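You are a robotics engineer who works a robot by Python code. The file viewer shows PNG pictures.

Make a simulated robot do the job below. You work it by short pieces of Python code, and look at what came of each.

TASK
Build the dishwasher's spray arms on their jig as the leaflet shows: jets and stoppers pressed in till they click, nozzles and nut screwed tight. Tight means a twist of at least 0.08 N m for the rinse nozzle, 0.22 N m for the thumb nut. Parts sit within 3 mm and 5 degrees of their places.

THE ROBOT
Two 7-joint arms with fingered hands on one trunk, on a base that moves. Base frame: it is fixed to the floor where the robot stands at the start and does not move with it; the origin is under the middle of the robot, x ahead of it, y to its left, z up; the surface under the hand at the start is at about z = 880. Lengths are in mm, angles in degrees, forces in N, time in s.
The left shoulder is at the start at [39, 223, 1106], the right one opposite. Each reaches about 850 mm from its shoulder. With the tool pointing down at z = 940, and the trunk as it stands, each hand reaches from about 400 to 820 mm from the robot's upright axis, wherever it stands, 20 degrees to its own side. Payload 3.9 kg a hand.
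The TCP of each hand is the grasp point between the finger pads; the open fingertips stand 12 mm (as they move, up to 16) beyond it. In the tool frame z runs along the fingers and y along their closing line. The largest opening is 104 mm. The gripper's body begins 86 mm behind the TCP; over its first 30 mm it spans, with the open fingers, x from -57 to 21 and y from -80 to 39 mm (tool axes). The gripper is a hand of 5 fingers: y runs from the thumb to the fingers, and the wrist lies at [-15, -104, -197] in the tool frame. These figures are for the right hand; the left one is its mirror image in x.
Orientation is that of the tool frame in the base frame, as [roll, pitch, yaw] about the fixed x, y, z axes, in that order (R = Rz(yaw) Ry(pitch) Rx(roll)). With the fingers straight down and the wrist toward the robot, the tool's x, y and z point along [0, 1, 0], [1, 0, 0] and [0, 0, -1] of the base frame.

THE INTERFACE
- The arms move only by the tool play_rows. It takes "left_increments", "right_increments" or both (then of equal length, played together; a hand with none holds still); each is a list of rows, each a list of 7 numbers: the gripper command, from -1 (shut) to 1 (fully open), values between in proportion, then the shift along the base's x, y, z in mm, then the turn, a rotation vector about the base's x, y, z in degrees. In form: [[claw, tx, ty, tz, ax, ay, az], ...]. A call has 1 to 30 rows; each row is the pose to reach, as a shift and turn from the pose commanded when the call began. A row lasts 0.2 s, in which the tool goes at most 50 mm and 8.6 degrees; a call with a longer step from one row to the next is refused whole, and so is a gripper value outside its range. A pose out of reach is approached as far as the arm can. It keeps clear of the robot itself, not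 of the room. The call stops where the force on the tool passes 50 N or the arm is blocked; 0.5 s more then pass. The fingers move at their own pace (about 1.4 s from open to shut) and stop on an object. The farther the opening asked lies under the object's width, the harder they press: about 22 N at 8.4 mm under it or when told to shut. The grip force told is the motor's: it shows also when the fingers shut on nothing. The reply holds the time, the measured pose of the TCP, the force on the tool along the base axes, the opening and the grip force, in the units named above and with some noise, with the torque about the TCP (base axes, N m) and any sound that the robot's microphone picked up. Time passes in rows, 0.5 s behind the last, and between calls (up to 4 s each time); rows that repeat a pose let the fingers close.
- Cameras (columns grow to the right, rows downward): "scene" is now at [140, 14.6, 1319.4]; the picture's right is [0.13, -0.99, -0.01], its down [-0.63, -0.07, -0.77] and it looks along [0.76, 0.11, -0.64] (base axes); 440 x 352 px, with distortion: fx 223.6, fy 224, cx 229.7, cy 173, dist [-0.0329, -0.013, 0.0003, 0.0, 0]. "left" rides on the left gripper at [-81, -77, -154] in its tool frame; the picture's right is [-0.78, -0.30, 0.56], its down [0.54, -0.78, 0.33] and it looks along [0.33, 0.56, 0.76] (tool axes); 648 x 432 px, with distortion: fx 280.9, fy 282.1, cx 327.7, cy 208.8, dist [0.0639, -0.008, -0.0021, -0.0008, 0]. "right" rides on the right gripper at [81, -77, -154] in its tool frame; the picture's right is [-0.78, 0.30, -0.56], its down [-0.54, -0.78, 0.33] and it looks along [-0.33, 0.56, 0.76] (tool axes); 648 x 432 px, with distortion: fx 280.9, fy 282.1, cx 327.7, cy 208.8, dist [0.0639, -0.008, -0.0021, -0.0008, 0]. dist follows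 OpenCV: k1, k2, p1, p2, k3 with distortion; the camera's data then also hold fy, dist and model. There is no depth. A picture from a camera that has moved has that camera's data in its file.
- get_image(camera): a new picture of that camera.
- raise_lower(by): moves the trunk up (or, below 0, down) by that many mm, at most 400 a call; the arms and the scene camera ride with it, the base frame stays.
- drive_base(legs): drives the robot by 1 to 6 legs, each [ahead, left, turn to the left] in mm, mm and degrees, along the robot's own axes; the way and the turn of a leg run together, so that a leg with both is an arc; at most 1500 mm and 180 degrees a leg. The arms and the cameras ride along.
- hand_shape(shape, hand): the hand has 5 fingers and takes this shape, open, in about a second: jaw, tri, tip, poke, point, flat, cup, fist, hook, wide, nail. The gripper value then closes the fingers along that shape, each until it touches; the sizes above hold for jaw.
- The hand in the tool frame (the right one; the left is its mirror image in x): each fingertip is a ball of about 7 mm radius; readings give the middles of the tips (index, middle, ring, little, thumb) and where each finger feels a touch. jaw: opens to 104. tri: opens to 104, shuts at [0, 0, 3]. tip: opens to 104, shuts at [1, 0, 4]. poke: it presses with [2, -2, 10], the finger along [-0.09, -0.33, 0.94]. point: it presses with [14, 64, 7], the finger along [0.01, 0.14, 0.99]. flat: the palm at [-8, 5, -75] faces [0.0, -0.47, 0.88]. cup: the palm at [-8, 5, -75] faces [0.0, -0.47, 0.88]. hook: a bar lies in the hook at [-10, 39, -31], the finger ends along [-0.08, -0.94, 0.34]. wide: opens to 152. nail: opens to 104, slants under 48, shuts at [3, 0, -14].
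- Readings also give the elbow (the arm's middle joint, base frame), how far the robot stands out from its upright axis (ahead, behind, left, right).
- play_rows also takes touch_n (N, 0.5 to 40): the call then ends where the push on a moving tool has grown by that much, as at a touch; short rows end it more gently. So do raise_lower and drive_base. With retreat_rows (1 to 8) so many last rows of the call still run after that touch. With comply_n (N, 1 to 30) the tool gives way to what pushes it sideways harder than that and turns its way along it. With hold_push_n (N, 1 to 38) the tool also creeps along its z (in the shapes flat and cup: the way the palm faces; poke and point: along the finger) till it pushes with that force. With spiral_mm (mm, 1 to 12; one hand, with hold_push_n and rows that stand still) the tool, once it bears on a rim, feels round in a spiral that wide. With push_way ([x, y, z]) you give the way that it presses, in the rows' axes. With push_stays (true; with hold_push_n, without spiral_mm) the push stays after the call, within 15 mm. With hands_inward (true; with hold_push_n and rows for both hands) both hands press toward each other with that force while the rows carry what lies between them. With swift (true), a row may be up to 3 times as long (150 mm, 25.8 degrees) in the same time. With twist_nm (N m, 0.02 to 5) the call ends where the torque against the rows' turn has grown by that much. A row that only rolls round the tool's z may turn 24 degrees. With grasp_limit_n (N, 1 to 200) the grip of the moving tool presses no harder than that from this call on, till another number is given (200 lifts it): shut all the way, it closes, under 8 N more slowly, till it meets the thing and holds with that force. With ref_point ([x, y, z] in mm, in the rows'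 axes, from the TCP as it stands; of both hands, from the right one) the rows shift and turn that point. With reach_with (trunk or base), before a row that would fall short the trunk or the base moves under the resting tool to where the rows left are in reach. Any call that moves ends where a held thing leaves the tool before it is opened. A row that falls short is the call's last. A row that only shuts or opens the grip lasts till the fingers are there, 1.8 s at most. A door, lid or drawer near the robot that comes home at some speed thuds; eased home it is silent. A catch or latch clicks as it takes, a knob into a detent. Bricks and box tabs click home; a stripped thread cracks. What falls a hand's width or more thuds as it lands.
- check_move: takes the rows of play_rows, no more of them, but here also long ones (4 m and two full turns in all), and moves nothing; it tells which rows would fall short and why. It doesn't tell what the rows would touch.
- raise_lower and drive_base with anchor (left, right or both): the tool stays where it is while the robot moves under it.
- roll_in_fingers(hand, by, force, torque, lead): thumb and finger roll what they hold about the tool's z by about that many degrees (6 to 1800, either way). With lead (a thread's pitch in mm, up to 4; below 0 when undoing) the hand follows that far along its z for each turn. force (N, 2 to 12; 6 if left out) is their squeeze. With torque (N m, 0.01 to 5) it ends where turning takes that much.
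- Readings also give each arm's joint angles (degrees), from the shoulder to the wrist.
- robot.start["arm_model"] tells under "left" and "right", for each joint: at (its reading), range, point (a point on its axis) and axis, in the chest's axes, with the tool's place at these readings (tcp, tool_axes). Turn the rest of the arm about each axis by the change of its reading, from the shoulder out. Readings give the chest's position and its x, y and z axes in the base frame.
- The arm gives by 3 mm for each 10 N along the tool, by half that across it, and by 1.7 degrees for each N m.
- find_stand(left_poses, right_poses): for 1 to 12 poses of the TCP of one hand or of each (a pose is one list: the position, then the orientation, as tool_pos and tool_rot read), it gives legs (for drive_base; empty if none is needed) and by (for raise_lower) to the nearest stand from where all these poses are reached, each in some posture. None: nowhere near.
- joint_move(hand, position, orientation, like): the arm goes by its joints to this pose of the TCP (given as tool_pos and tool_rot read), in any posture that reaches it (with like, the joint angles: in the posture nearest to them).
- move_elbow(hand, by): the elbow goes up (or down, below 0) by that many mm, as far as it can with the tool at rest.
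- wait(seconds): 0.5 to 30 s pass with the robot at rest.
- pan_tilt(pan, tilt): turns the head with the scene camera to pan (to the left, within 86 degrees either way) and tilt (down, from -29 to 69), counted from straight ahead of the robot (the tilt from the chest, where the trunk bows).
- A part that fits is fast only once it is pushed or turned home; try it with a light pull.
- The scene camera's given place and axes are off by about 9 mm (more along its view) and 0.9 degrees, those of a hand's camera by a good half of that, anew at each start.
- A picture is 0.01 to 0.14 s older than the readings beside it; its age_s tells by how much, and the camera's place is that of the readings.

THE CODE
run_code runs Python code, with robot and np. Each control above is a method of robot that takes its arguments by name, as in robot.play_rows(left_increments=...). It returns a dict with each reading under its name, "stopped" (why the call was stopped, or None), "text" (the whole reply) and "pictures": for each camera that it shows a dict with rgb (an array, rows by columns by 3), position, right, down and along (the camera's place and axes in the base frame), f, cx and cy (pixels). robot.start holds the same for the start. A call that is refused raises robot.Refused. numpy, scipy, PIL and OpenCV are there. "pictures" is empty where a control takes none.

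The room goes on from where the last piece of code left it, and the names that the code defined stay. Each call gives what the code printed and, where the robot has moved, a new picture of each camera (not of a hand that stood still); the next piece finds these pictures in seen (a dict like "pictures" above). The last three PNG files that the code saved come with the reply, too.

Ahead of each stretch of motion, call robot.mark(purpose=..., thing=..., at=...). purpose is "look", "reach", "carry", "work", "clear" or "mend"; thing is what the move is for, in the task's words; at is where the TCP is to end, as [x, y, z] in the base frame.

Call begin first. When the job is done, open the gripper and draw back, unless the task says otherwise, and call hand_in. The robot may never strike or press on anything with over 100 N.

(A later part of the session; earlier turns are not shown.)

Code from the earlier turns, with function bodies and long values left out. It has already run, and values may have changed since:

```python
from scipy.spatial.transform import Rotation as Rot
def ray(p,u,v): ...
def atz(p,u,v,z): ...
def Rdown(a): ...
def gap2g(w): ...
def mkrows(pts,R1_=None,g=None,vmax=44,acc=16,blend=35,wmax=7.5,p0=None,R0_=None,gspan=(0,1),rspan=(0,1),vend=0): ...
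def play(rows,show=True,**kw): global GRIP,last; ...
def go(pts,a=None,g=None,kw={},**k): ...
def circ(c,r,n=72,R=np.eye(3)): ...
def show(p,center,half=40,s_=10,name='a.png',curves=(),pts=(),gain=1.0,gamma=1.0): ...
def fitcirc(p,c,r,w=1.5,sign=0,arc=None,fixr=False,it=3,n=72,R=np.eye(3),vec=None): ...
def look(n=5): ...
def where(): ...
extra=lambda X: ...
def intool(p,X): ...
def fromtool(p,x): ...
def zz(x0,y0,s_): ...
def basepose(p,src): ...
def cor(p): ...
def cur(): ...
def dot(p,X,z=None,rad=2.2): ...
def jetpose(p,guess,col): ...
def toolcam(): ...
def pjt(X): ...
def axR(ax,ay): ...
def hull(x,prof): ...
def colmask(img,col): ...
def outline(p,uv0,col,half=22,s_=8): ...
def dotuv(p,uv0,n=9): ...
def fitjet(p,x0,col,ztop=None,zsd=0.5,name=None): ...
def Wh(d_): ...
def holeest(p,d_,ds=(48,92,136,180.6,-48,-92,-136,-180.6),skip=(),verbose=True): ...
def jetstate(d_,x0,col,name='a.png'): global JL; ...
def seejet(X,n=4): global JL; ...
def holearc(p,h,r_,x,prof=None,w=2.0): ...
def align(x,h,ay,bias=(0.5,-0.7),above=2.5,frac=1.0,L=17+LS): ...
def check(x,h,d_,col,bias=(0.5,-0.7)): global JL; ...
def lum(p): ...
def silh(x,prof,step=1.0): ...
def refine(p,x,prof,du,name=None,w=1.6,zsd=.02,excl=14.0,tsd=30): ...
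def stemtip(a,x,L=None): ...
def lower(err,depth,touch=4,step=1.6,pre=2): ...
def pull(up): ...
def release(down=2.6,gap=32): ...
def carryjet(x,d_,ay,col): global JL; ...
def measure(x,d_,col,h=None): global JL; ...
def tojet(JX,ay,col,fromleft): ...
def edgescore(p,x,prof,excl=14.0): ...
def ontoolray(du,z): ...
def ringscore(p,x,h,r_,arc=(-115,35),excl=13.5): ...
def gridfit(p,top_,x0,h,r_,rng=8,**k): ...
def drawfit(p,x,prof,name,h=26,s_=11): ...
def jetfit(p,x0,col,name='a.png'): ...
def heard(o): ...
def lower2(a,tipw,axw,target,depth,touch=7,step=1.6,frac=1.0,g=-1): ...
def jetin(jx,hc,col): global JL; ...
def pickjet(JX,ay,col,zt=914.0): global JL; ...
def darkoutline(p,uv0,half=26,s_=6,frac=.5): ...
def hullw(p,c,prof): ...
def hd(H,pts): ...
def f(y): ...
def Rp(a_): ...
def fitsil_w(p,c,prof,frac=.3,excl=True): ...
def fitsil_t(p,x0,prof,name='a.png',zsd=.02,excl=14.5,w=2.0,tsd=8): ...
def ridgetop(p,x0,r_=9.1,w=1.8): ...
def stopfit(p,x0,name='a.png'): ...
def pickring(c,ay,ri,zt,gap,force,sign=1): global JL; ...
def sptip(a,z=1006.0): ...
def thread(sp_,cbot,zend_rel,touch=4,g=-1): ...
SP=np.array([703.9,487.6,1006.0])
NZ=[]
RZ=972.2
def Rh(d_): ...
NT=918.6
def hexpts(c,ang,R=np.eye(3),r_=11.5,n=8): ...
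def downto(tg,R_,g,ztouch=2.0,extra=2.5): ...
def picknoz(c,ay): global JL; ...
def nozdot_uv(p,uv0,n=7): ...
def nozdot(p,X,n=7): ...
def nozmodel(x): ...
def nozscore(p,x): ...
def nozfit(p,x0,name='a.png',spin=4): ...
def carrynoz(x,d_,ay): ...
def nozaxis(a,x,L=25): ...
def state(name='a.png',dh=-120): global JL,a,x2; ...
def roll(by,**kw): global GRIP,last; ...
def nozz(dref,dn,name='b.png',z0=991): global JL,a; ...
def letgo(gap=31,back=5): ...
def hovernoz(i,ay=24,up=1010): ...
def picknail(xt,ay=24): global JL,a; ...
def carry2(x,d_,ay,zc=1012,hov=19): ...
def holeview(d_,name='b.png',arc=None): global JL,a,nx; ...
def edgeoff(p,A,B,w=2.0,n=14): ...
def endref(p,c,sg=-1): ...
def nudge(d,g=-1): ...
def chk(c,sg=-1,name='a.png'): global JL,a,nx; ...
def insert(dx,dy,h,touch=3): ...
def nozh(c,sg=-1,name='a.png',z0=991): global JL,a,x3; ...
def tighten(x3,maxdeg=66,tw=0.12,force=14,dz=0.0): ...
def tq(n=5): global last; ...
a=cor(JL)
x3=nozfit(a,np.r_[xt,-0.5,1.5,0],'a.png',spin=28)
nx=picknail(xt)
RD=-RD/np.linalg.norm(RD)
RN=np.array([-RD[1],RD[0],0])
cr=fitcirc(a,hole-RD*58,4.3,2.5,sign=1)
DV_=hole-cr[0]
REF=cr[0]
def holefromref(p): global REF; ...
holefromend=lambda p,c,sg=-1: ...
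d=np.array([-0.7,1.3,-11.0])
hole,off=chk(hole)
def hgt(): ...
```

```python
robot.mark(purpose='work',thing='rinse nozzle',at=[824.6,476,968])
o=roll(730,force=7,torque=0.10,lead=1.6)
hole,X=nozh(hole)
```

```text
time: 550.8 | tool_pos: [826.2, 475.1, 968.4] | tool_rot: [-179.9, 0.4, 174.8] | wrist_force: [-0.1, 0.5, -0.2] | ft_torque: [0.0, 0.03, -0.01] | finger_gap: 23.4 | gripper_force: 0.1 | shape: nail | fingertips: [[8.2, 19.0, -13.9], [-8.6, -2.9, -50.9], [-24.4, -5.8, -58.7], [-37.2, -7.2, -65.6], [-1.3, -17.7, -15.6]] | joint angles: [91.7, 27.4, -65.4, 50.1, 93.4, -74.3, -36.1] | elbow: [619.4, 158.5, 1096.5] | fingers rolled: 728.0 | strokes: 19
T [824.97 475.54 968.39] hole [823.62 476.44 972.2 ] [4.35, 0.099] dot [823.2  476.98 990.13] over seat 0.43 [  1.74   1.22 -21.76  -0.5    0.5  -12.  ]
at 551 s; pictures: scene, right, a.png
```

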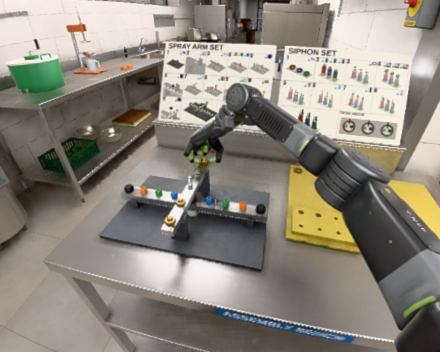

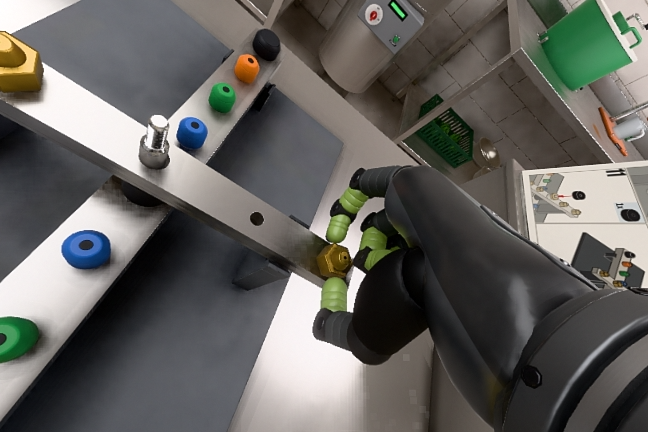

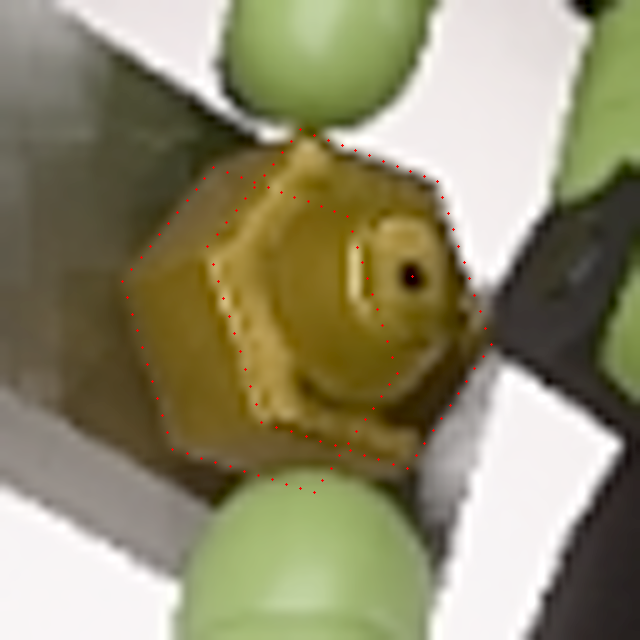

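```python
def tighten(x3,maxdeg=66,tw=0.12,force=14,dz=0.0,step=4.0,ccw=48):
    t,R=cur(); sp=float(x3[5]); 
    if sp>12: sp-=60
    if -sp>ccw: sp+=60
    turn=-sp; c=a['TR']@np.array([x3[0],x3[1],0]); R2=Rot.from_euler('z',turn,degrees=True).as_matrix()@a['TR']
    d=c-R2@np.array([2.8,-0.6,0]); d[2]=dz; n=max(2,int(np.ceil(abs(turn)/8))); rows=[]
    for i in range(1,n+1): rows.append([gap2g(24 if i<n else 21),*(d*i/n),0,0,turn*i/n])
    rows+=[[gap2g(18),*d,0,0,turn]]+[[-1,*d,0,0,turn]]*3
    o=play([[float(v) for v in r] for r in rows],grasp_limit_n=force)
    t,R=cur(); rp=R@np.array([2.8,-0.6,-12])
    return play([[-1,0,0,0,0,0,-step*i] for i in range(1,int(maxdeg/step)+1)],twist_nm=tw,ref_point=[float(v) for v in rp])
o=tighten(x3,maxdeg=104,tw=0.13,dz=-0.5,ccw=16)
tq(2); hole,X=nozh(hole)
```

```text
time: 553.0 | tool_pos: [826.2, 478.2, 968.7] | tool_rot: [-179.9, 0.5, -173.4] | wrist_force: [2.0, 0.1, 1.6] | mean force: [0.67, -0.16, 1.5] | ft_torque: [0.02, 0.03, -0.02] | finger_gap: 16.4 | gripper_force: 13.5 | shape: nail | fingertips: [[3.1, 14.9, -14.0], [-8.9, -2.8, -58.3], [-24.7, -6.6, -63.9], [-36.2, -7.3, -69.9], [3.0, -16.4, -15.3]] | touch: [[0.6, 9.8, -10.8], -, -, -, [0.4, -10.1, -12.1]] | joint angles: [93.3, 21.7, -63.2, 37.0, 97.2, -81.2, -53.9] | elbow: [617.0, 192.2, 1103.7] | right joints allow a turn about the tool's z of: [150.0, -10.0]
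time: 554.5 | tool_pos: [824.5, 477.1, 969.7] | tool_rot: [179.9, 0.3, 174.2] | wrist_force: [-2.1, -1.0, 0.7] | ft_torque: [0.08, 0.01, 0.12] | finger_gap: 16.4 | gripper_force: 14.0 | shape: nail | fingertips: [[3.9, 15.0, -13.7], [-8.9, -2.8, -58.3], [-25.2, -5.1, -64.9], [-37.0, -6.9, -69.3], [1.2, -15.7, -14.9]] | touch: [[0.2, 10.1, -9.5], -, -, -, [3.4, -10.3, -13.4]] | joint angles: [91.2, 26.9, -64.2, 49.6, 92.3, -74.6, -35.7] | elbow: [621.6, 161.9, 1096.2] | right joints allow a turn about the tool's z of: [140.0, -20.0] | stopped in row 4 (right hand): the torque grew by the amount asked; the commanded pose is now the measured one
torque z [0.16 0.15] mean [0.06 0.   0.15] force [-2.02, -0.76, 0.85] [3.9, 15.0, -13.7] [2.6, -15.8, -15.4]
T [824.91 477.17 968.65] hole [823.5  476.22 972.2 ] [4.33, 0.096] dot [823.08 476.78 990.37] over seat 0.67 [  1.71  -0.54 -21.73  -0.5    0.5   -8.  ]
at 556 s; pictures: scene, right, a.png
```

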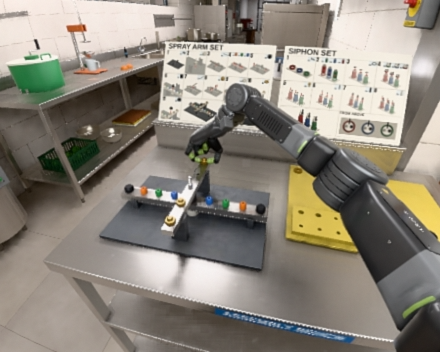

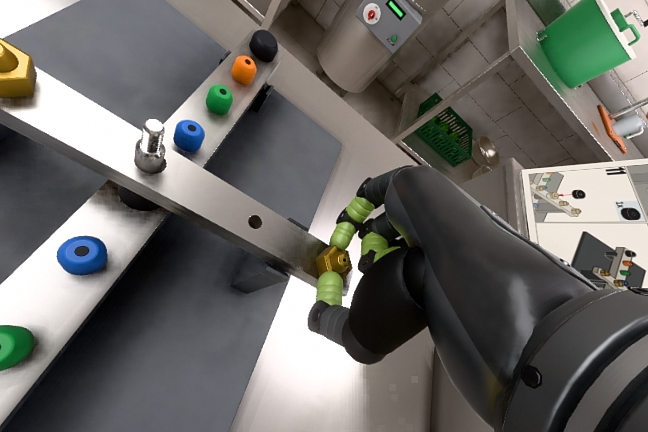

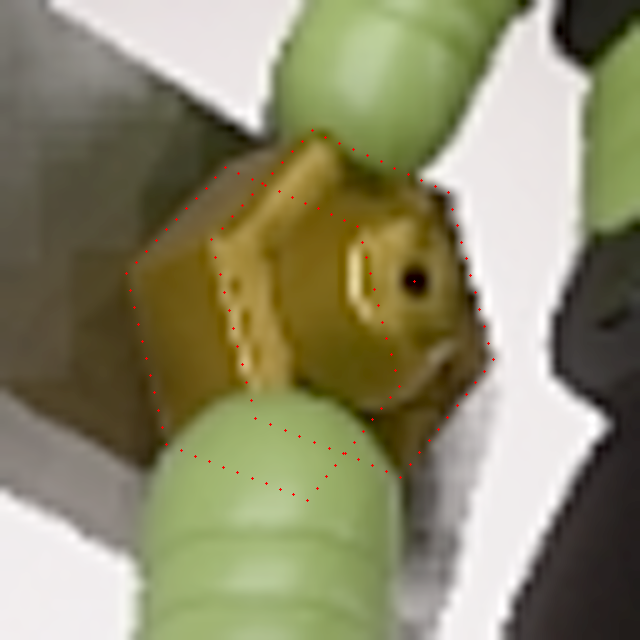

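```python
def sides(p,c,d0,d1):
    e1=edgeoff(p,c+RD*d0+RN*13,c+RD*d1+RN*13,2.5); e2=edgeoff(p,c+RD*d0-RN*13,c+RD*d1-RN*13,2.5); return e1,e2
print(sides(a,hole,-64,-52),sides(a,hole,-22,-10), sides(a,hole,-100,-90))
show(a,hole-RD*25,(70,60),7,'b.png',curves=[np.linspace(hole-RD*100+RN*13*s,hole+RD*20+RN*13*s,60) for s in (1,-1)],gamma=.7);
```

```text
((0.1263366052775526, 49.0), (0.07997548867093222, 102.4)) ((0.6698353071667794, 156.6), (0.8653054055394348, 48.3)) ((-0.40977130629512076, 158.8), (-0.4897330749061172, 177.3))
at 556 s; pictures: b.png
```

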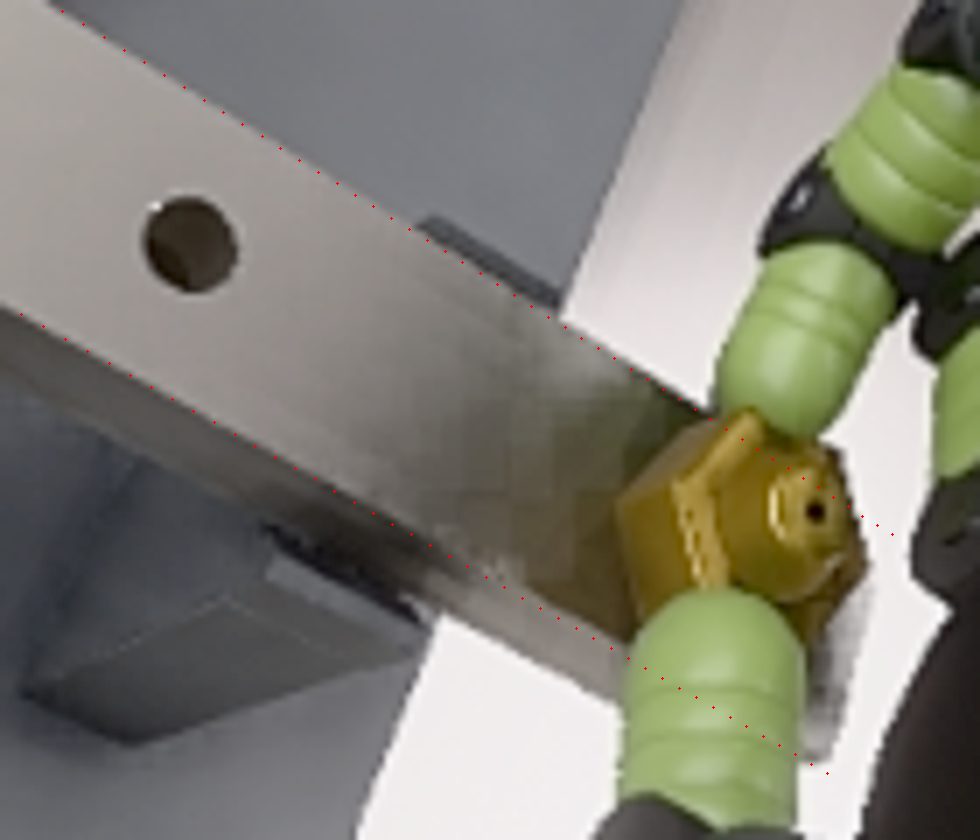

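```python
RD=np.array([np.cos(np.radians(-4.7)),np.sin(np.radians(-4.7)),0]); RN=np.array([-RD[1],RD[0],0]); RC=np.array([704.0,487.0,RZ])
robot.mark(purpose='clear',thing='rinse nozzle',at=[825,477,1010])
letgo(back=5)
o=hovernoz(3)
JL=look(3); a=cor(JL); uv=nozdot(a,np.r_[NZ[3][:2],NT],8); Xn=atz(a,*uv,NT); xt=intool(a,Xn); print(a['T'],Xn,xt)
x3=nozfit(a,np.r_[xt,-0.5,1.5,0],'a.png',spin=28); print(x3); N4=JL
```

```text
time: 560.9 | tool_pos: [706.0, -27.9, 932.0] | tool_rot: [179.7, 0.0, 113.9] | wrist_force: [-0.8, -1.5, 0.2] | ft_torque: [0.0, -0.03, -0.01] | finger_gap: 31.4 | gripper_force: 0.2 | shape: nail | fingertips: [[2.3, 23.0, -14.9], [-8.6, -5.0, -47.1], [-25.0, -7.0, -55.1], [-35.8, -7.9, -62.1], [2.0, -24.3, -14.8]] | joint angles: [81.6, 116.6, -78.7, 111.9, 94.2, -49.5, 1.7] | elbow: [333.3, -193.0, 1145.6] | right joints allow a turn about the tool's z of: [100.0, -120.0]
[705.4  -27.37 931.63] [703.38 -26.08 918.6 ] [ 1.99 -1.4  13.02]
[ 1.99 -1.4  13.02 -1.    0.5   0.  ]
at 561 s; pictures: scene, right, a.png
```

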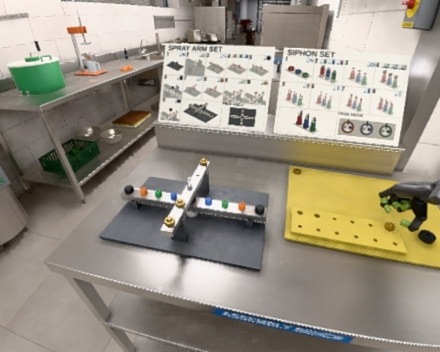

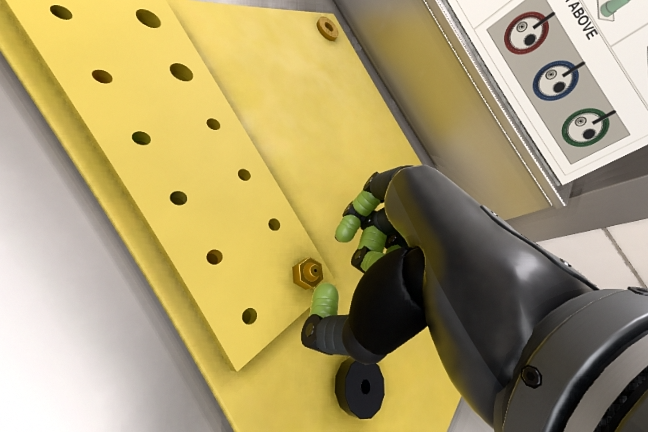

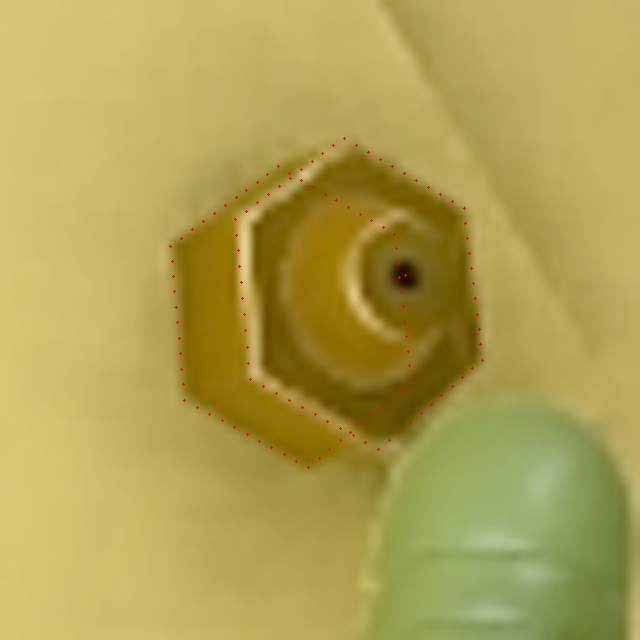

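```python
nx=picknail(xt); N5=JL
```

```text
time: 563.5 | tool_pos: [706.2, -27.8, 896.5] | tool_rot: [-179.9, -0.1, 113.8] | wrist_force: [0.4, -0.6, 1.1] | ft_torque: [0.0, -0.03, -0.02] | finger_gap: 30.8 | gripper_force: 0.1 | shape: nail | fingertips: [[2.3, 23.0, -14.9], [-8.6, -5.0, -47.1], [-25.0, -7.0, -55.1], [-35.8, -7.9, -62.1], [2.0, -24.3, -14.8]] | touch: [[6.5, 18.5, -6.5], -, -, -, -] | joint angles: [81.0, 115.9, -84.5, 111.8, 91.9, -43.7, 2.1] | elbow: [339.2, -194.0, 1140.6] | right joints allow a turn about the tool's z of: [110.0, -130.0] | stopped in row 10 (right hand): the force on the tool changed by as much as was asked; the commanded pose now lies on the row's line, as far along as the tool got
down [705.67 -27.63 895.33] [704.19 -26.67 918.6 ] [  1.55  -1.02 -23.27]
time: 565.3 | tool_pos: [704.2, -27.8, 896.7] | tool_rot: [-179.9, -0.1, 113.8] | wrist_force: [-0.8, -0.4, 1.2] | mean force: [-0.1, -0.16, 1.18] | ft_torque: [0.0, -0.05, 0.01] | finger_gap: 15.7 | gripper_force: 10.5 | shape: nail | fingertips: [[2.5, 14.6, -13.6], [-9.1, -3.2, -55.9], [-25.2, -6.2, -64.3], [-37.0, -6.1, -68.8], [2.4, -16.6, -15.0]] | touch: [[0.3, 9.8, -10.5], -, -, -, [0.5, -9.9, -11.8]] | joint angles: [81.0, 116.0, -84.5, 111.8, 92.0, -43.8, 1.9] | elbow: [338.8, -193.5, 1141.9] | right joints allow a turn about the tool's z of: [110.0, -130.0]
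held [704.41 -28.23 896.01] [702.7  -26.81 918.6 ] [  2.04  -1.02 -22.58]
[  2.04  -1.02 -22.58  -1.5    2.     0.  ]
at 565 s; pictures: scene, right, a.png
```

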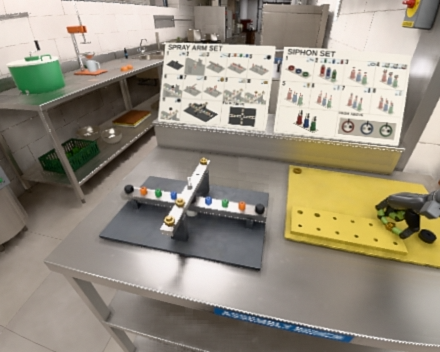

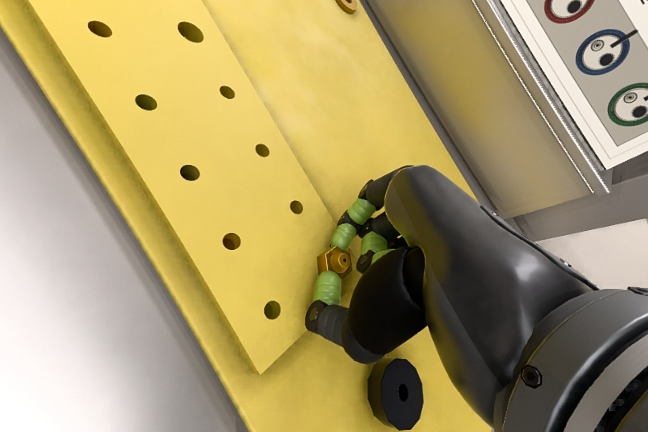

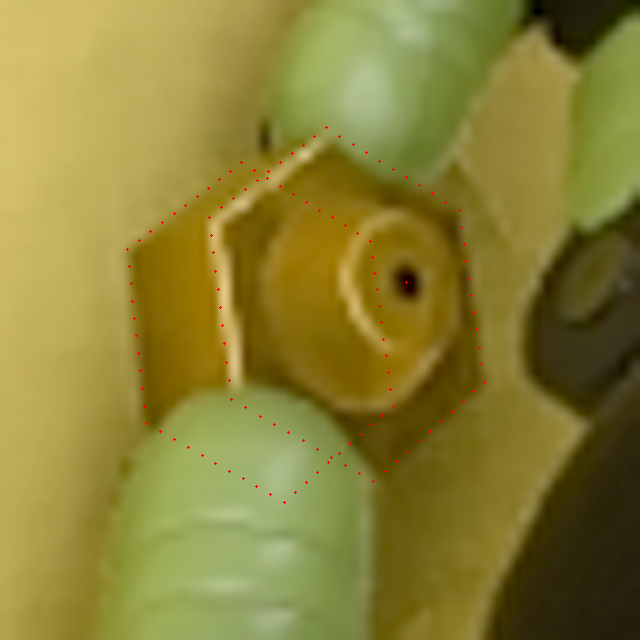

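```python
o=carry2(nx,62,85,hov=22)
hole=holeview(62)
cc=fitcirc(a,hole-RD*62,6.9,1.5,sign=1,arc=(150,340)); print(cc,hole-cc[0]); print(sides(a,hole,-45,-35),sides(a,hole,-22,-12))
show(a,hole-RD*62+[0,0,10],(35,35),12,'c.png',curves=[circ(cc[0],cc[1])],gamma=.8);
```

```text
time: 570.2 | tool_pos: [768.0, 480.5, 988.1] | tool_rot: [-179.8, 0.0, 174.9] | wrist_force: [-0.8, 0.1, -0.9] | ft_torque: [0.0, 0.02, 0.01] | finger_gap: 15.2 | gripper_force: 9.1 | shape: nail | fingertips: [[2.5, 14.6, -13.6], [-8.6, -2.5, -59.1], [-25.6, -4.3, -65.4], [-36.6, -5.9, -71.0], [2.4, -16.6, -15.0]] | touch: [[1.5, 10.1, -11.2], -, -, -, [1.0, -10.1, -11.9]] | joint angles: [89.4, 32.5, -62.9, 68.9, 89.7, -75.8, -22.0] | elbow: [621.4, 131.4, 1084.8] | right joints allow a turn about the tool's z of: [160.0, -50.0]
T [767.12 480.24 988.12] hole [766.16 482.84 972.2 ] 4.38 0.017 nx [  2.06  -0.86 -22.58  -1.5    0.     0.  ] top [ 765.01  479.64 1010.71] off [-1.15 -3.2  38.51]
(array([703.77, 487.87, 972.2 ]), 6.64, 0.084) [62.39 -5.04  0.  ]
((0.3327707779666163, 58.9), (0.1183174278726378, 85.1)) ((0.2526416724537588, 26.5), (0.10232288280739059, 34.7))
at 570 s; pictures: scene, right, a.png, b.png, c.png
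```

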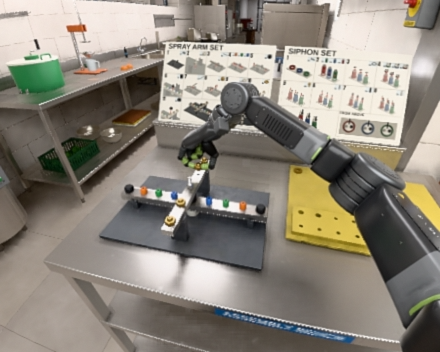

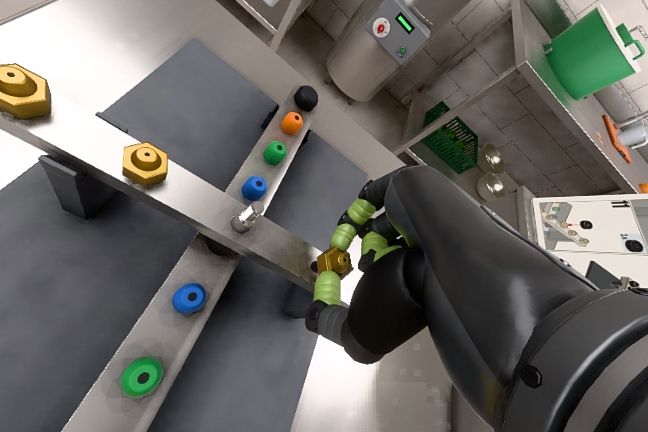

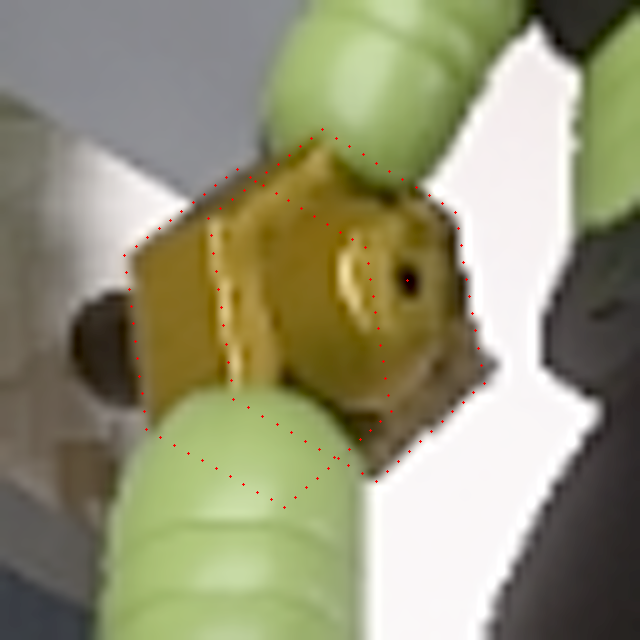

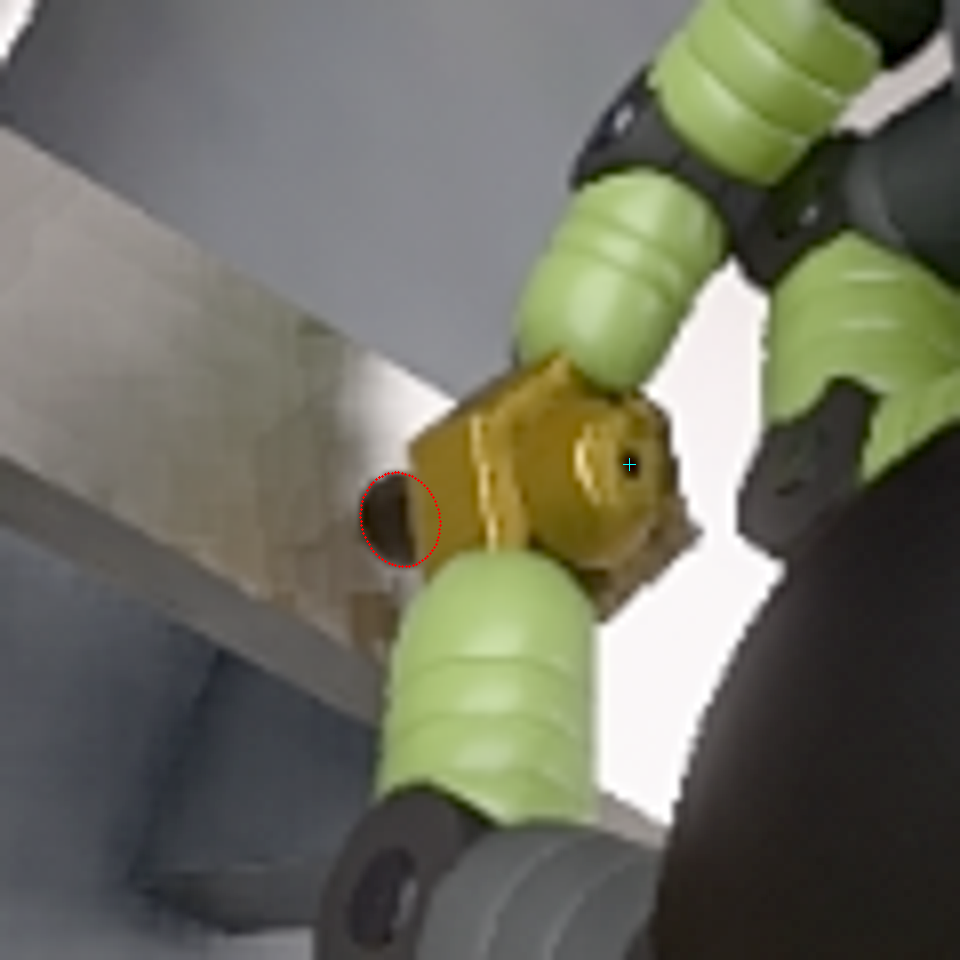

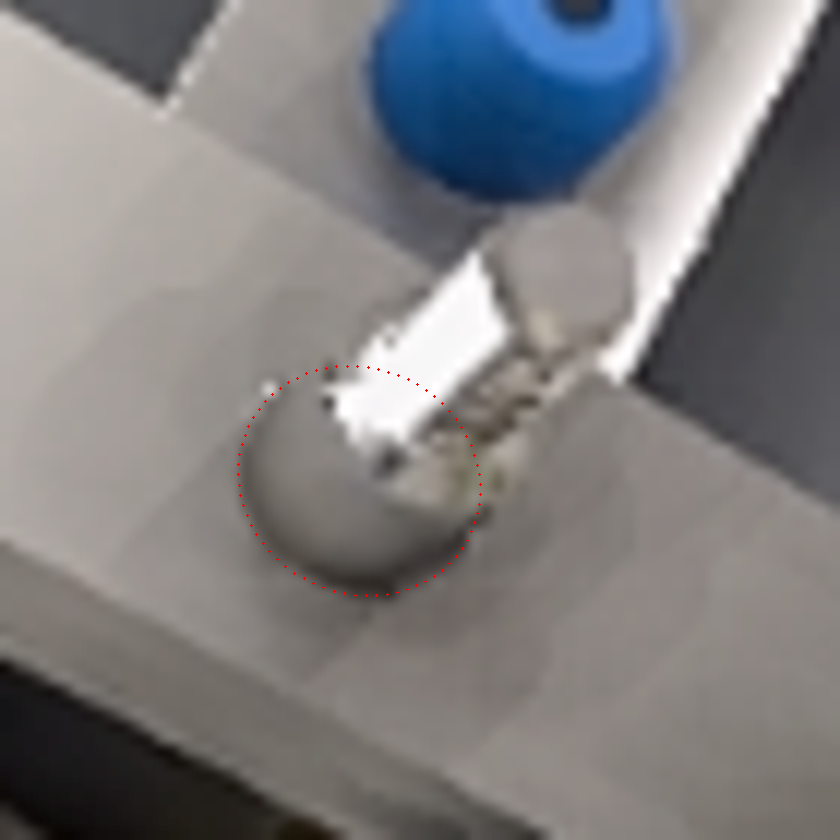

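```python
cc=fitcirc(a,cc[0],6.7,1.0,sign=1,arc=(150,340),fixr=True); L62=(np.array([766.1,482.95,RZ])-cc[0])@RD; print(L62)
def holefromcentre(p,c,sg=None):
    cc,r,e=fitcirc(p,c-RD*L62,6.7,2.2,sign=1,arc=(150,340),fixr=True); cc,r,e=fitcirc(p,cc,6.7,1.0,sign=1,arc=(150,340),fixr=True)
    c=c+RD*((cc+RD*L62-c)@RD)
    s1=sides(p,c,-48,-38); s2=sides(p,c,-24,-15); m1=(s1[0][0]+s1[1][0])/2; m2=(s2[0][0]+s2[1][0])/2
    m0=m2+(m2-m1)*19.5/23.5*0.7
    print('  sides',np.round([s1[0][0],s1[1][0],s2[0][0],s2[1][0]],2))
    return c+RN*m0,[(0,e)]
holefromend=holefromcentre
print(holefromcentre(a,hole))
d=np.array([1.0,2.5,-11.0])
o=play([[-1,*[float(v) for v in d*np.array([min(1,f*1.5),min(1,f*1.5),f])],0,0,0] for f in (.4,.8,1,1)],show=False)
hole,off=chk(hole)
```

```text
62.483654027650296
  sides [0.34 0.12 0.2  0.17]
(array([766.1, 483. , 972.2]), [(0, 0.095)])
  sides [ 0.21  0.12 -0.37  0.17]
T [768.56 484.11 976.38] [769.1, 484.2, 976.8] [-179.8, 0.0, 174.9] hole [765.48 482.63 972.2 ] [0.108] [  2.16  -0.97 -22.58  -0.5    0.5   -2.  ] off [ 0.86  0.77 26.77]
at 571 s; pictures: scene, right, a.png
```

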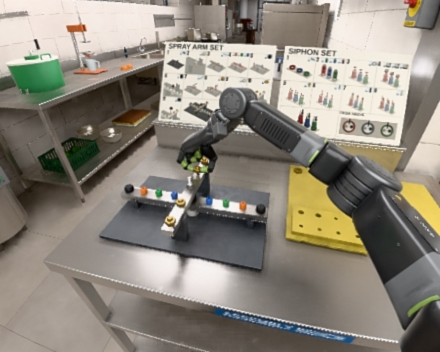

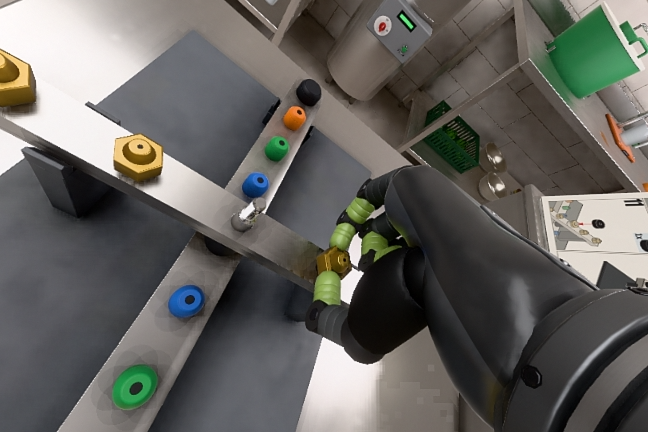

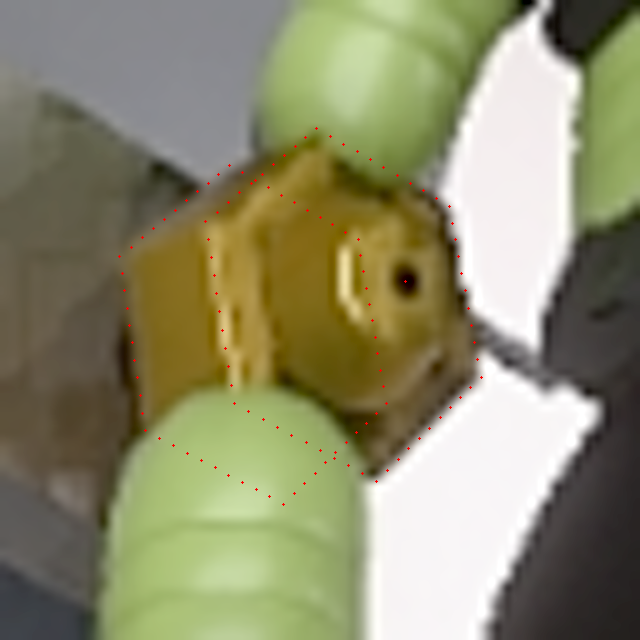

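```python
o=insert(-0.6,-0.4,10); hole,off=chk(hole); print(hgt())
```

```text
time: 572.8 | tool_pos: [767.1, 482.7, 972.2] | tool_rot: [-179.8, 0.0, 175.0] | wrist_force: [-1.7, 0.3, 0.0] | ft_torque: [-0.01, -0.05, 0.03] | finger_gap: 16.2 | gripper_force: 9.9 | shape: nail | fingertips: [[4.3, 14.7, -13.8], [-8.6, -2.5, -59.1], [-25.6, -4.3, -65.4], [-36.6, -5.9, -71.0], [2.4, -16.6, -15.0]] | touch: [[0.7, 9.5, -10.2], -, -, -, [1.9, -9.4, -11.5]] | joint angles: [87.8, 32.2, -63.0, 68.9, 89.0, -74.4, -22.5] | elbow: [623.8, 133.6, 1079.9] | right joints allow a turn about the tool's z of: [160.0, -40.0] | stopped in row 6 (right hand): the force on the tool changed by as much as was asked; the commanded pose now lies on the row's line, as far along as the tool got
  sides [-0.18 -0.21 -0.12 -0.06]
T [767.06 482.82 971.77] [767.1, 482.7, 972.2] [-179.8, 0.0, 175.0] hole [765.48 482.59 972.2 ] [0.091] [  2.34  -1.14 -22.58  -0.5    2.     0.  ] off [-0.84 -0.61 22.16]
[-0.01  0.02 20.86]
at 573 s; pictures: scene, right, a.png
```

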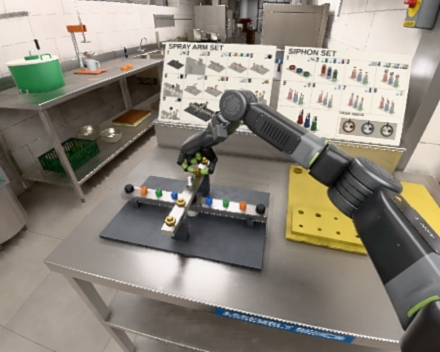

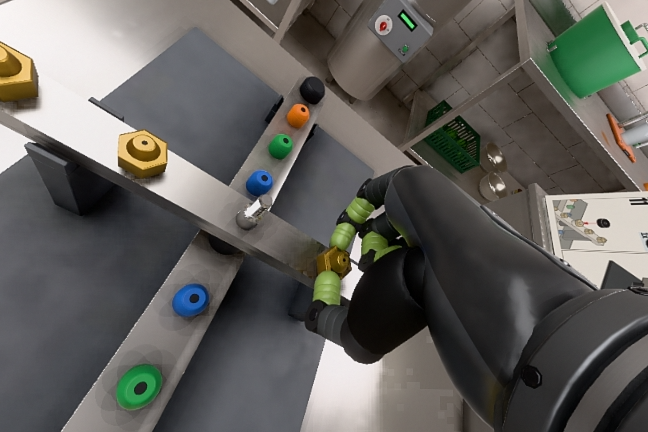

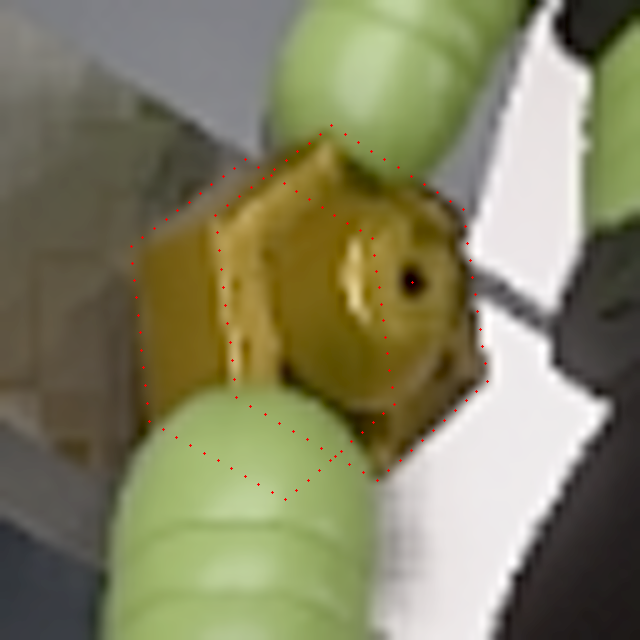

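```python
robot.mark(purpose='work',thing='rinse nozzle',at=[767,482.7,968])
o=roll(715,force=7,torque=0.10,lead=1.6)
hole,X=nozh(hole)
```

```text
time: 614.6 | tool_pos: [768.9, 484.3, 969.2] | tool_rot: [-179.8, 0.0, 174.9] | wrist_force: [0.2, 0.3, 0.2] | ft_torque: [0.01, 0.02, -0.01] | finger_gap: 22.5 | gripper_force: 0.1 | shape: nail | fingertips: [[10.1, 19.3, -13.7], [-9.0, -3.5, -51.3], [-25.0, -5.2, -59.0], [-35.3, -7.1, -66.4], [-3.6, -17.6, -15.4]] | joint angles: [87.6, 32.2, -63.0, 68.7, 88.9, -74.2, -22.7] | elbow: [624.6, 133.7, 1078.2] | fingers rolled: 715.0 | strokes: 21
  sides [1.07 1.   1.06 0.91]
T [768.43 484.45 968.58] hole [764.48 483.64 972.2 ] [0.098] dot [764.29 483.88 989.25] over seat -0.45 [  4.08  -1.03 -20.66   0.     2.   -14.  ]
at 615 s; pictures: scene, right, a.png
```

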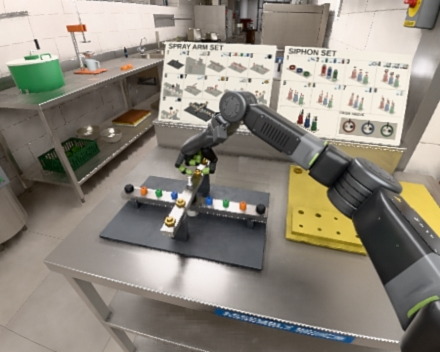

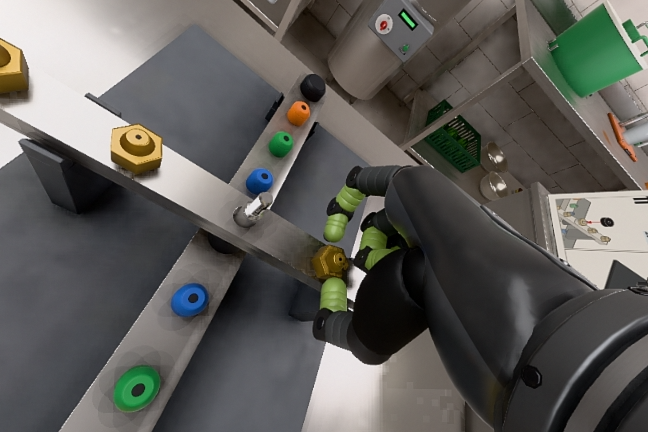

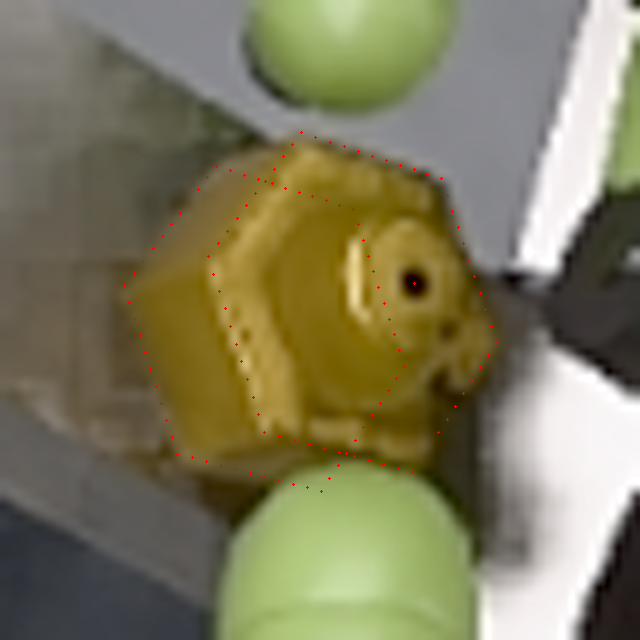

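```python
o=tighten(x3,maxdeg=72,tw=0.13,dz=-0.5,ccw=30)
tq(2); JL=look(4); a=cor(JL); uv=nozdot_uv(a,pjt(np.array([2.5,-0.6,-21.3])),6); xt=ontoolray(uv,-21.3); x3=nozfit(a,np.r_[xt,-0.5,1.5,0],'a.png',spin=28); print(x3)
```

```text
time: 617.1 | tool_pos: [767.2, 483.5, 969.5] | tool_rot: [-179.8, -0.2, -170.9] | wrist_force: [0.7, -1.8, 1.2] | mean force: [0.92, -1.58, 0.74] | ft_torque: [0.05, 0.0, 0.04] | finger_gap: 15.2 | gripper_force: 14.1 | shape: nail | fingertips: [[2.7, 15.2, -14.2], [-9.6, -3.4, -56.2], [-25.4, -6.7, -64.3], [-35.8, -7.0, -68.7], [1.9, -15.9, -15.6]] | touch: [[-0.5, 9.6, -9.1], -, -, -, [1.3, -9.8, -12.6]] | joint angles: [88.0, 28.3, -60.8, 59.7, 95.1, -80.5, -41.2] | elbow: [621.4, 150.3, 1079.9] | right joints allow a turn about the tool's z of: [170.0, -30.0]
time: 620.0 | tool_pos: [766.9, 481.7, 969.5] | tool_rot: [179.8, 0.2, 167.5] | wrist_force: [1.7, -0.3, 0.7] | ft_torque: [0.04, 0.06, 0.15] | finger_gap: 15.2 | gripper_force: 14.1 | shape: nail | fingertips: [[3.0, 14.9, -13.6], [-8.7, -2.3, -58.5], [-25.2, -3.4, -64.6], [-36.7, -6.0, -70.3], [0.9, -16.2, -14.9]] | touch: [[-0.6, 10.1, -9.5], -, -, -, [3.0, -11.5, -12.6]] | joint angles: [87.0, 34.1, -64.0, 73.9, 84.3, -71.7, -12.0] | elbow: [620.8, 120.2, 1076.4] | right joints allow a turn about the tool's z of: [150.0, -50.0] | stopped in row 7 (right hand): the torque grew by the amount asked; the commanded pose is now the measured one
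torque z [0.15 0.19] mean [0.08 0.02 0.17] force [0.5, -0.56, 0.66] [3.0, 14.9, -13.6] [0.9, -16.2, -14.9]
[  2.06  -0.63 -21.3   -1.    -0.5   -6.  ]
at 621 s; pictures: scene, right, a.png
```

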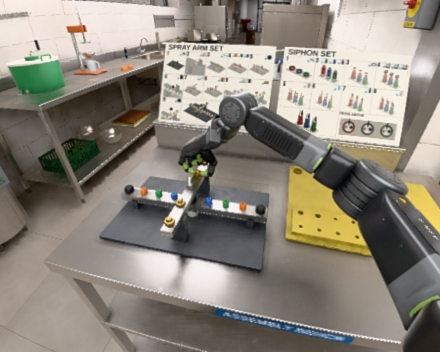

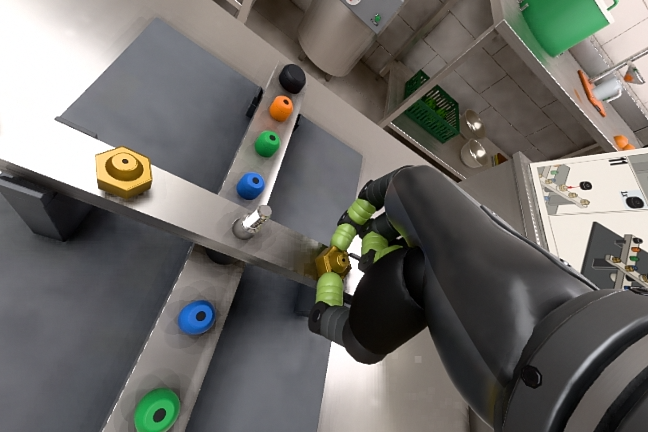

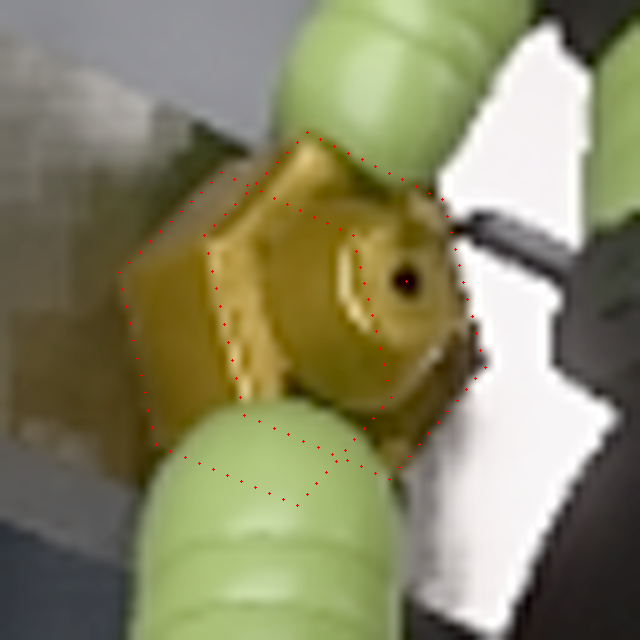

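```python
tgB=np.array([649,-185,0.])-Rdown(-45)@np.array([2.4,-0.8,0]); tgB[2]=918
t,R=cur(); rows=mkrows([[t[0],t[1],1025],[tgB[0]+5,tgB[1]+25,1000],tgB],Rdown(-45),gap2g(38),blend=[25,60],rspan=(.1,.9),gspan=(0,.08)); print(len(rows))
rv=Rot.from_matrix(Rdown(-45)@R.T).as_rotvec(degrees=True)
r=robot.check_move(right_increments=rows+[[0,*map(float,tgB-t-[0,0,32]),*map(float,rv)]]); print(r['text'][:400])
if r['text'].startswith('every'):
    robot.mark(purpose='clear',thing='rinse nozzle',at=[767,482,1020])
    letgo(back=5)
    robot.mark(purpose='reach',thing='small white bush',at=[649,-185,886])
    t,R=cur(); o=go([[t[0],t[1],1025],[tgB[0]+5,tgB[1]+25,1000],tgB],-45,g=gap2g(38),blend=[25,60],rspan=(.1,.9),gspan=(0,.08))
    JL=look(4); a=cor(JL); B5=JL; print(a['T'])
    show(a,np.array([649,-185,897.]),(50,50),9,'a.png',curves=[circ(np.array([649,-185,901.]),13),circ(np.array([649,-185,901.]),6.5)])
```

```text
23
every row is in reach
right fingertips at the last pose, as now bent (base frame): [[661.0, -195.0, 899.0], [641.0, -191.0, 945.0], [628.0, -201.0, 951.0], [618.0, -208.0, 956.0], [638.0, -174.0, 901.0]]
time: 627.9 | tool_pos: [648.8, -185.2, 919.3] | tool_rot: [179.9, 0.1, 45.1] | wrist_force: [-0.2, 0.3, 0.6] | ft_torque: [0.04, 0.02, 0.03] | finger_gap: 39.2 | gripper_force: 0.1 | shape: nail | fingertips: [[2.6, 26.0, -13.3], [-7.9, -3.8, -46.6], [-25.2, -6.5, -54.6], [-36.2, -8.7, -61.4], [1.7, -27.5, -14.3]] | joint angles: [85.3, 127.1, -85.1, 115.9, 59.0, -69.8, 71.3] | elbow: [272.5, -194.4, 1143.6] | right joints allow a turn about the tool's z of: [120.0, -160.0]
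[ 648.88 -185.51  918.37]
at 628 s; pictures: scene, right, a.png
```

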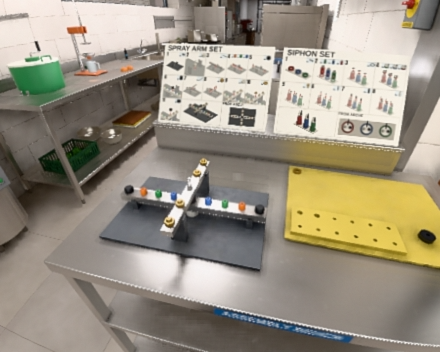

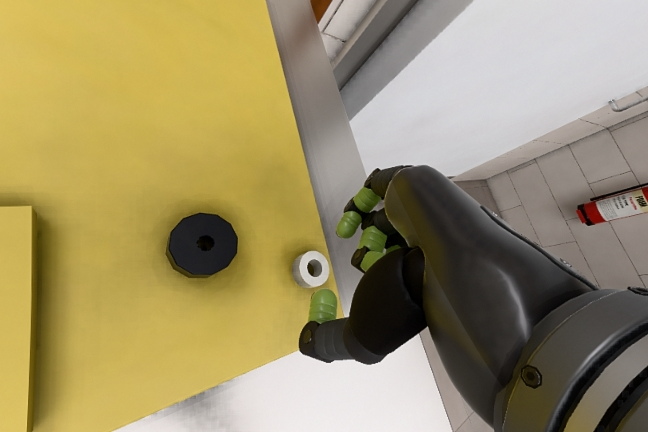

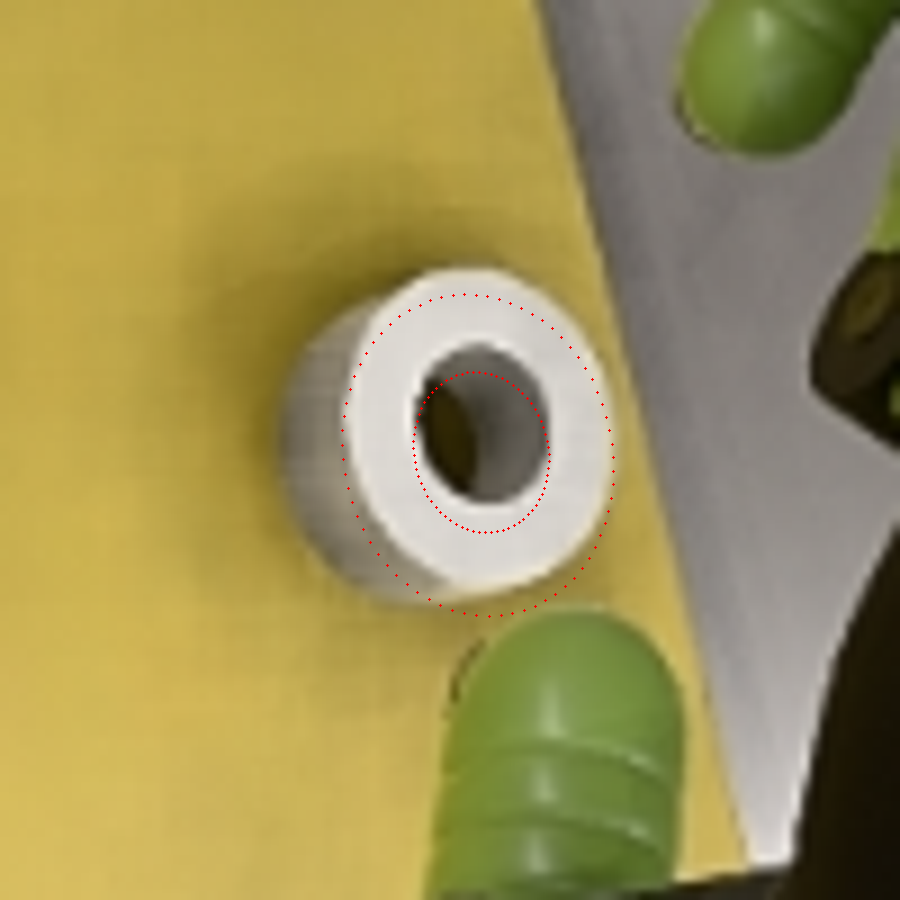

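```python
cb,r,e=fitcirc(a,np.array([650.6,-186,901.]),6.5,2.5,sign=1); print(cb,r,e)
co=fitcirc(a,cb,13,1.5,sign=-1); print(co)
for z in (887,888,889,890,891):
    print(z,fitcirc(a,np.r_[cb[:2],z],13,2.0,arc=(-5,95),fixr=True))
print(intool(a,cb))
cn=atz(a,205.5,242.5,902); print(cn)
show(a,cb,(50,50),9,'a.png',curves=[circ(cb,13),circ(cb,6.5),circ(cb-[0,0,12],13)])
show(a,cn,(50,50),9,'b.png',gamma=.45);
```

```text
[ 651.02 -186.05  901.  ] 6.44 0.064
(array([ 651.02, -186.05,  901.  ]), 13.01, 0.089)
887 (array([ 651.09, -187.18,  887.  ]), 13.0, 0.101)
888 (array([ 651.05, -186.64,  888.  ]), 13.0, 0.109)
889 (array([ 651.02, -186.09,  889.  ]), 13.0, 0.082)
890 (array([ 650.97, -185.52,  890.  ]), 13.0, 0.113)
891 (array([ 650.94, -184.98,  891.  ]), 13.0, 0.119)
[ 1.15  1.87 17.37]
[ 688.36 -117.75  902.  ]
at 628 s; pictures: a.png, b.png
```

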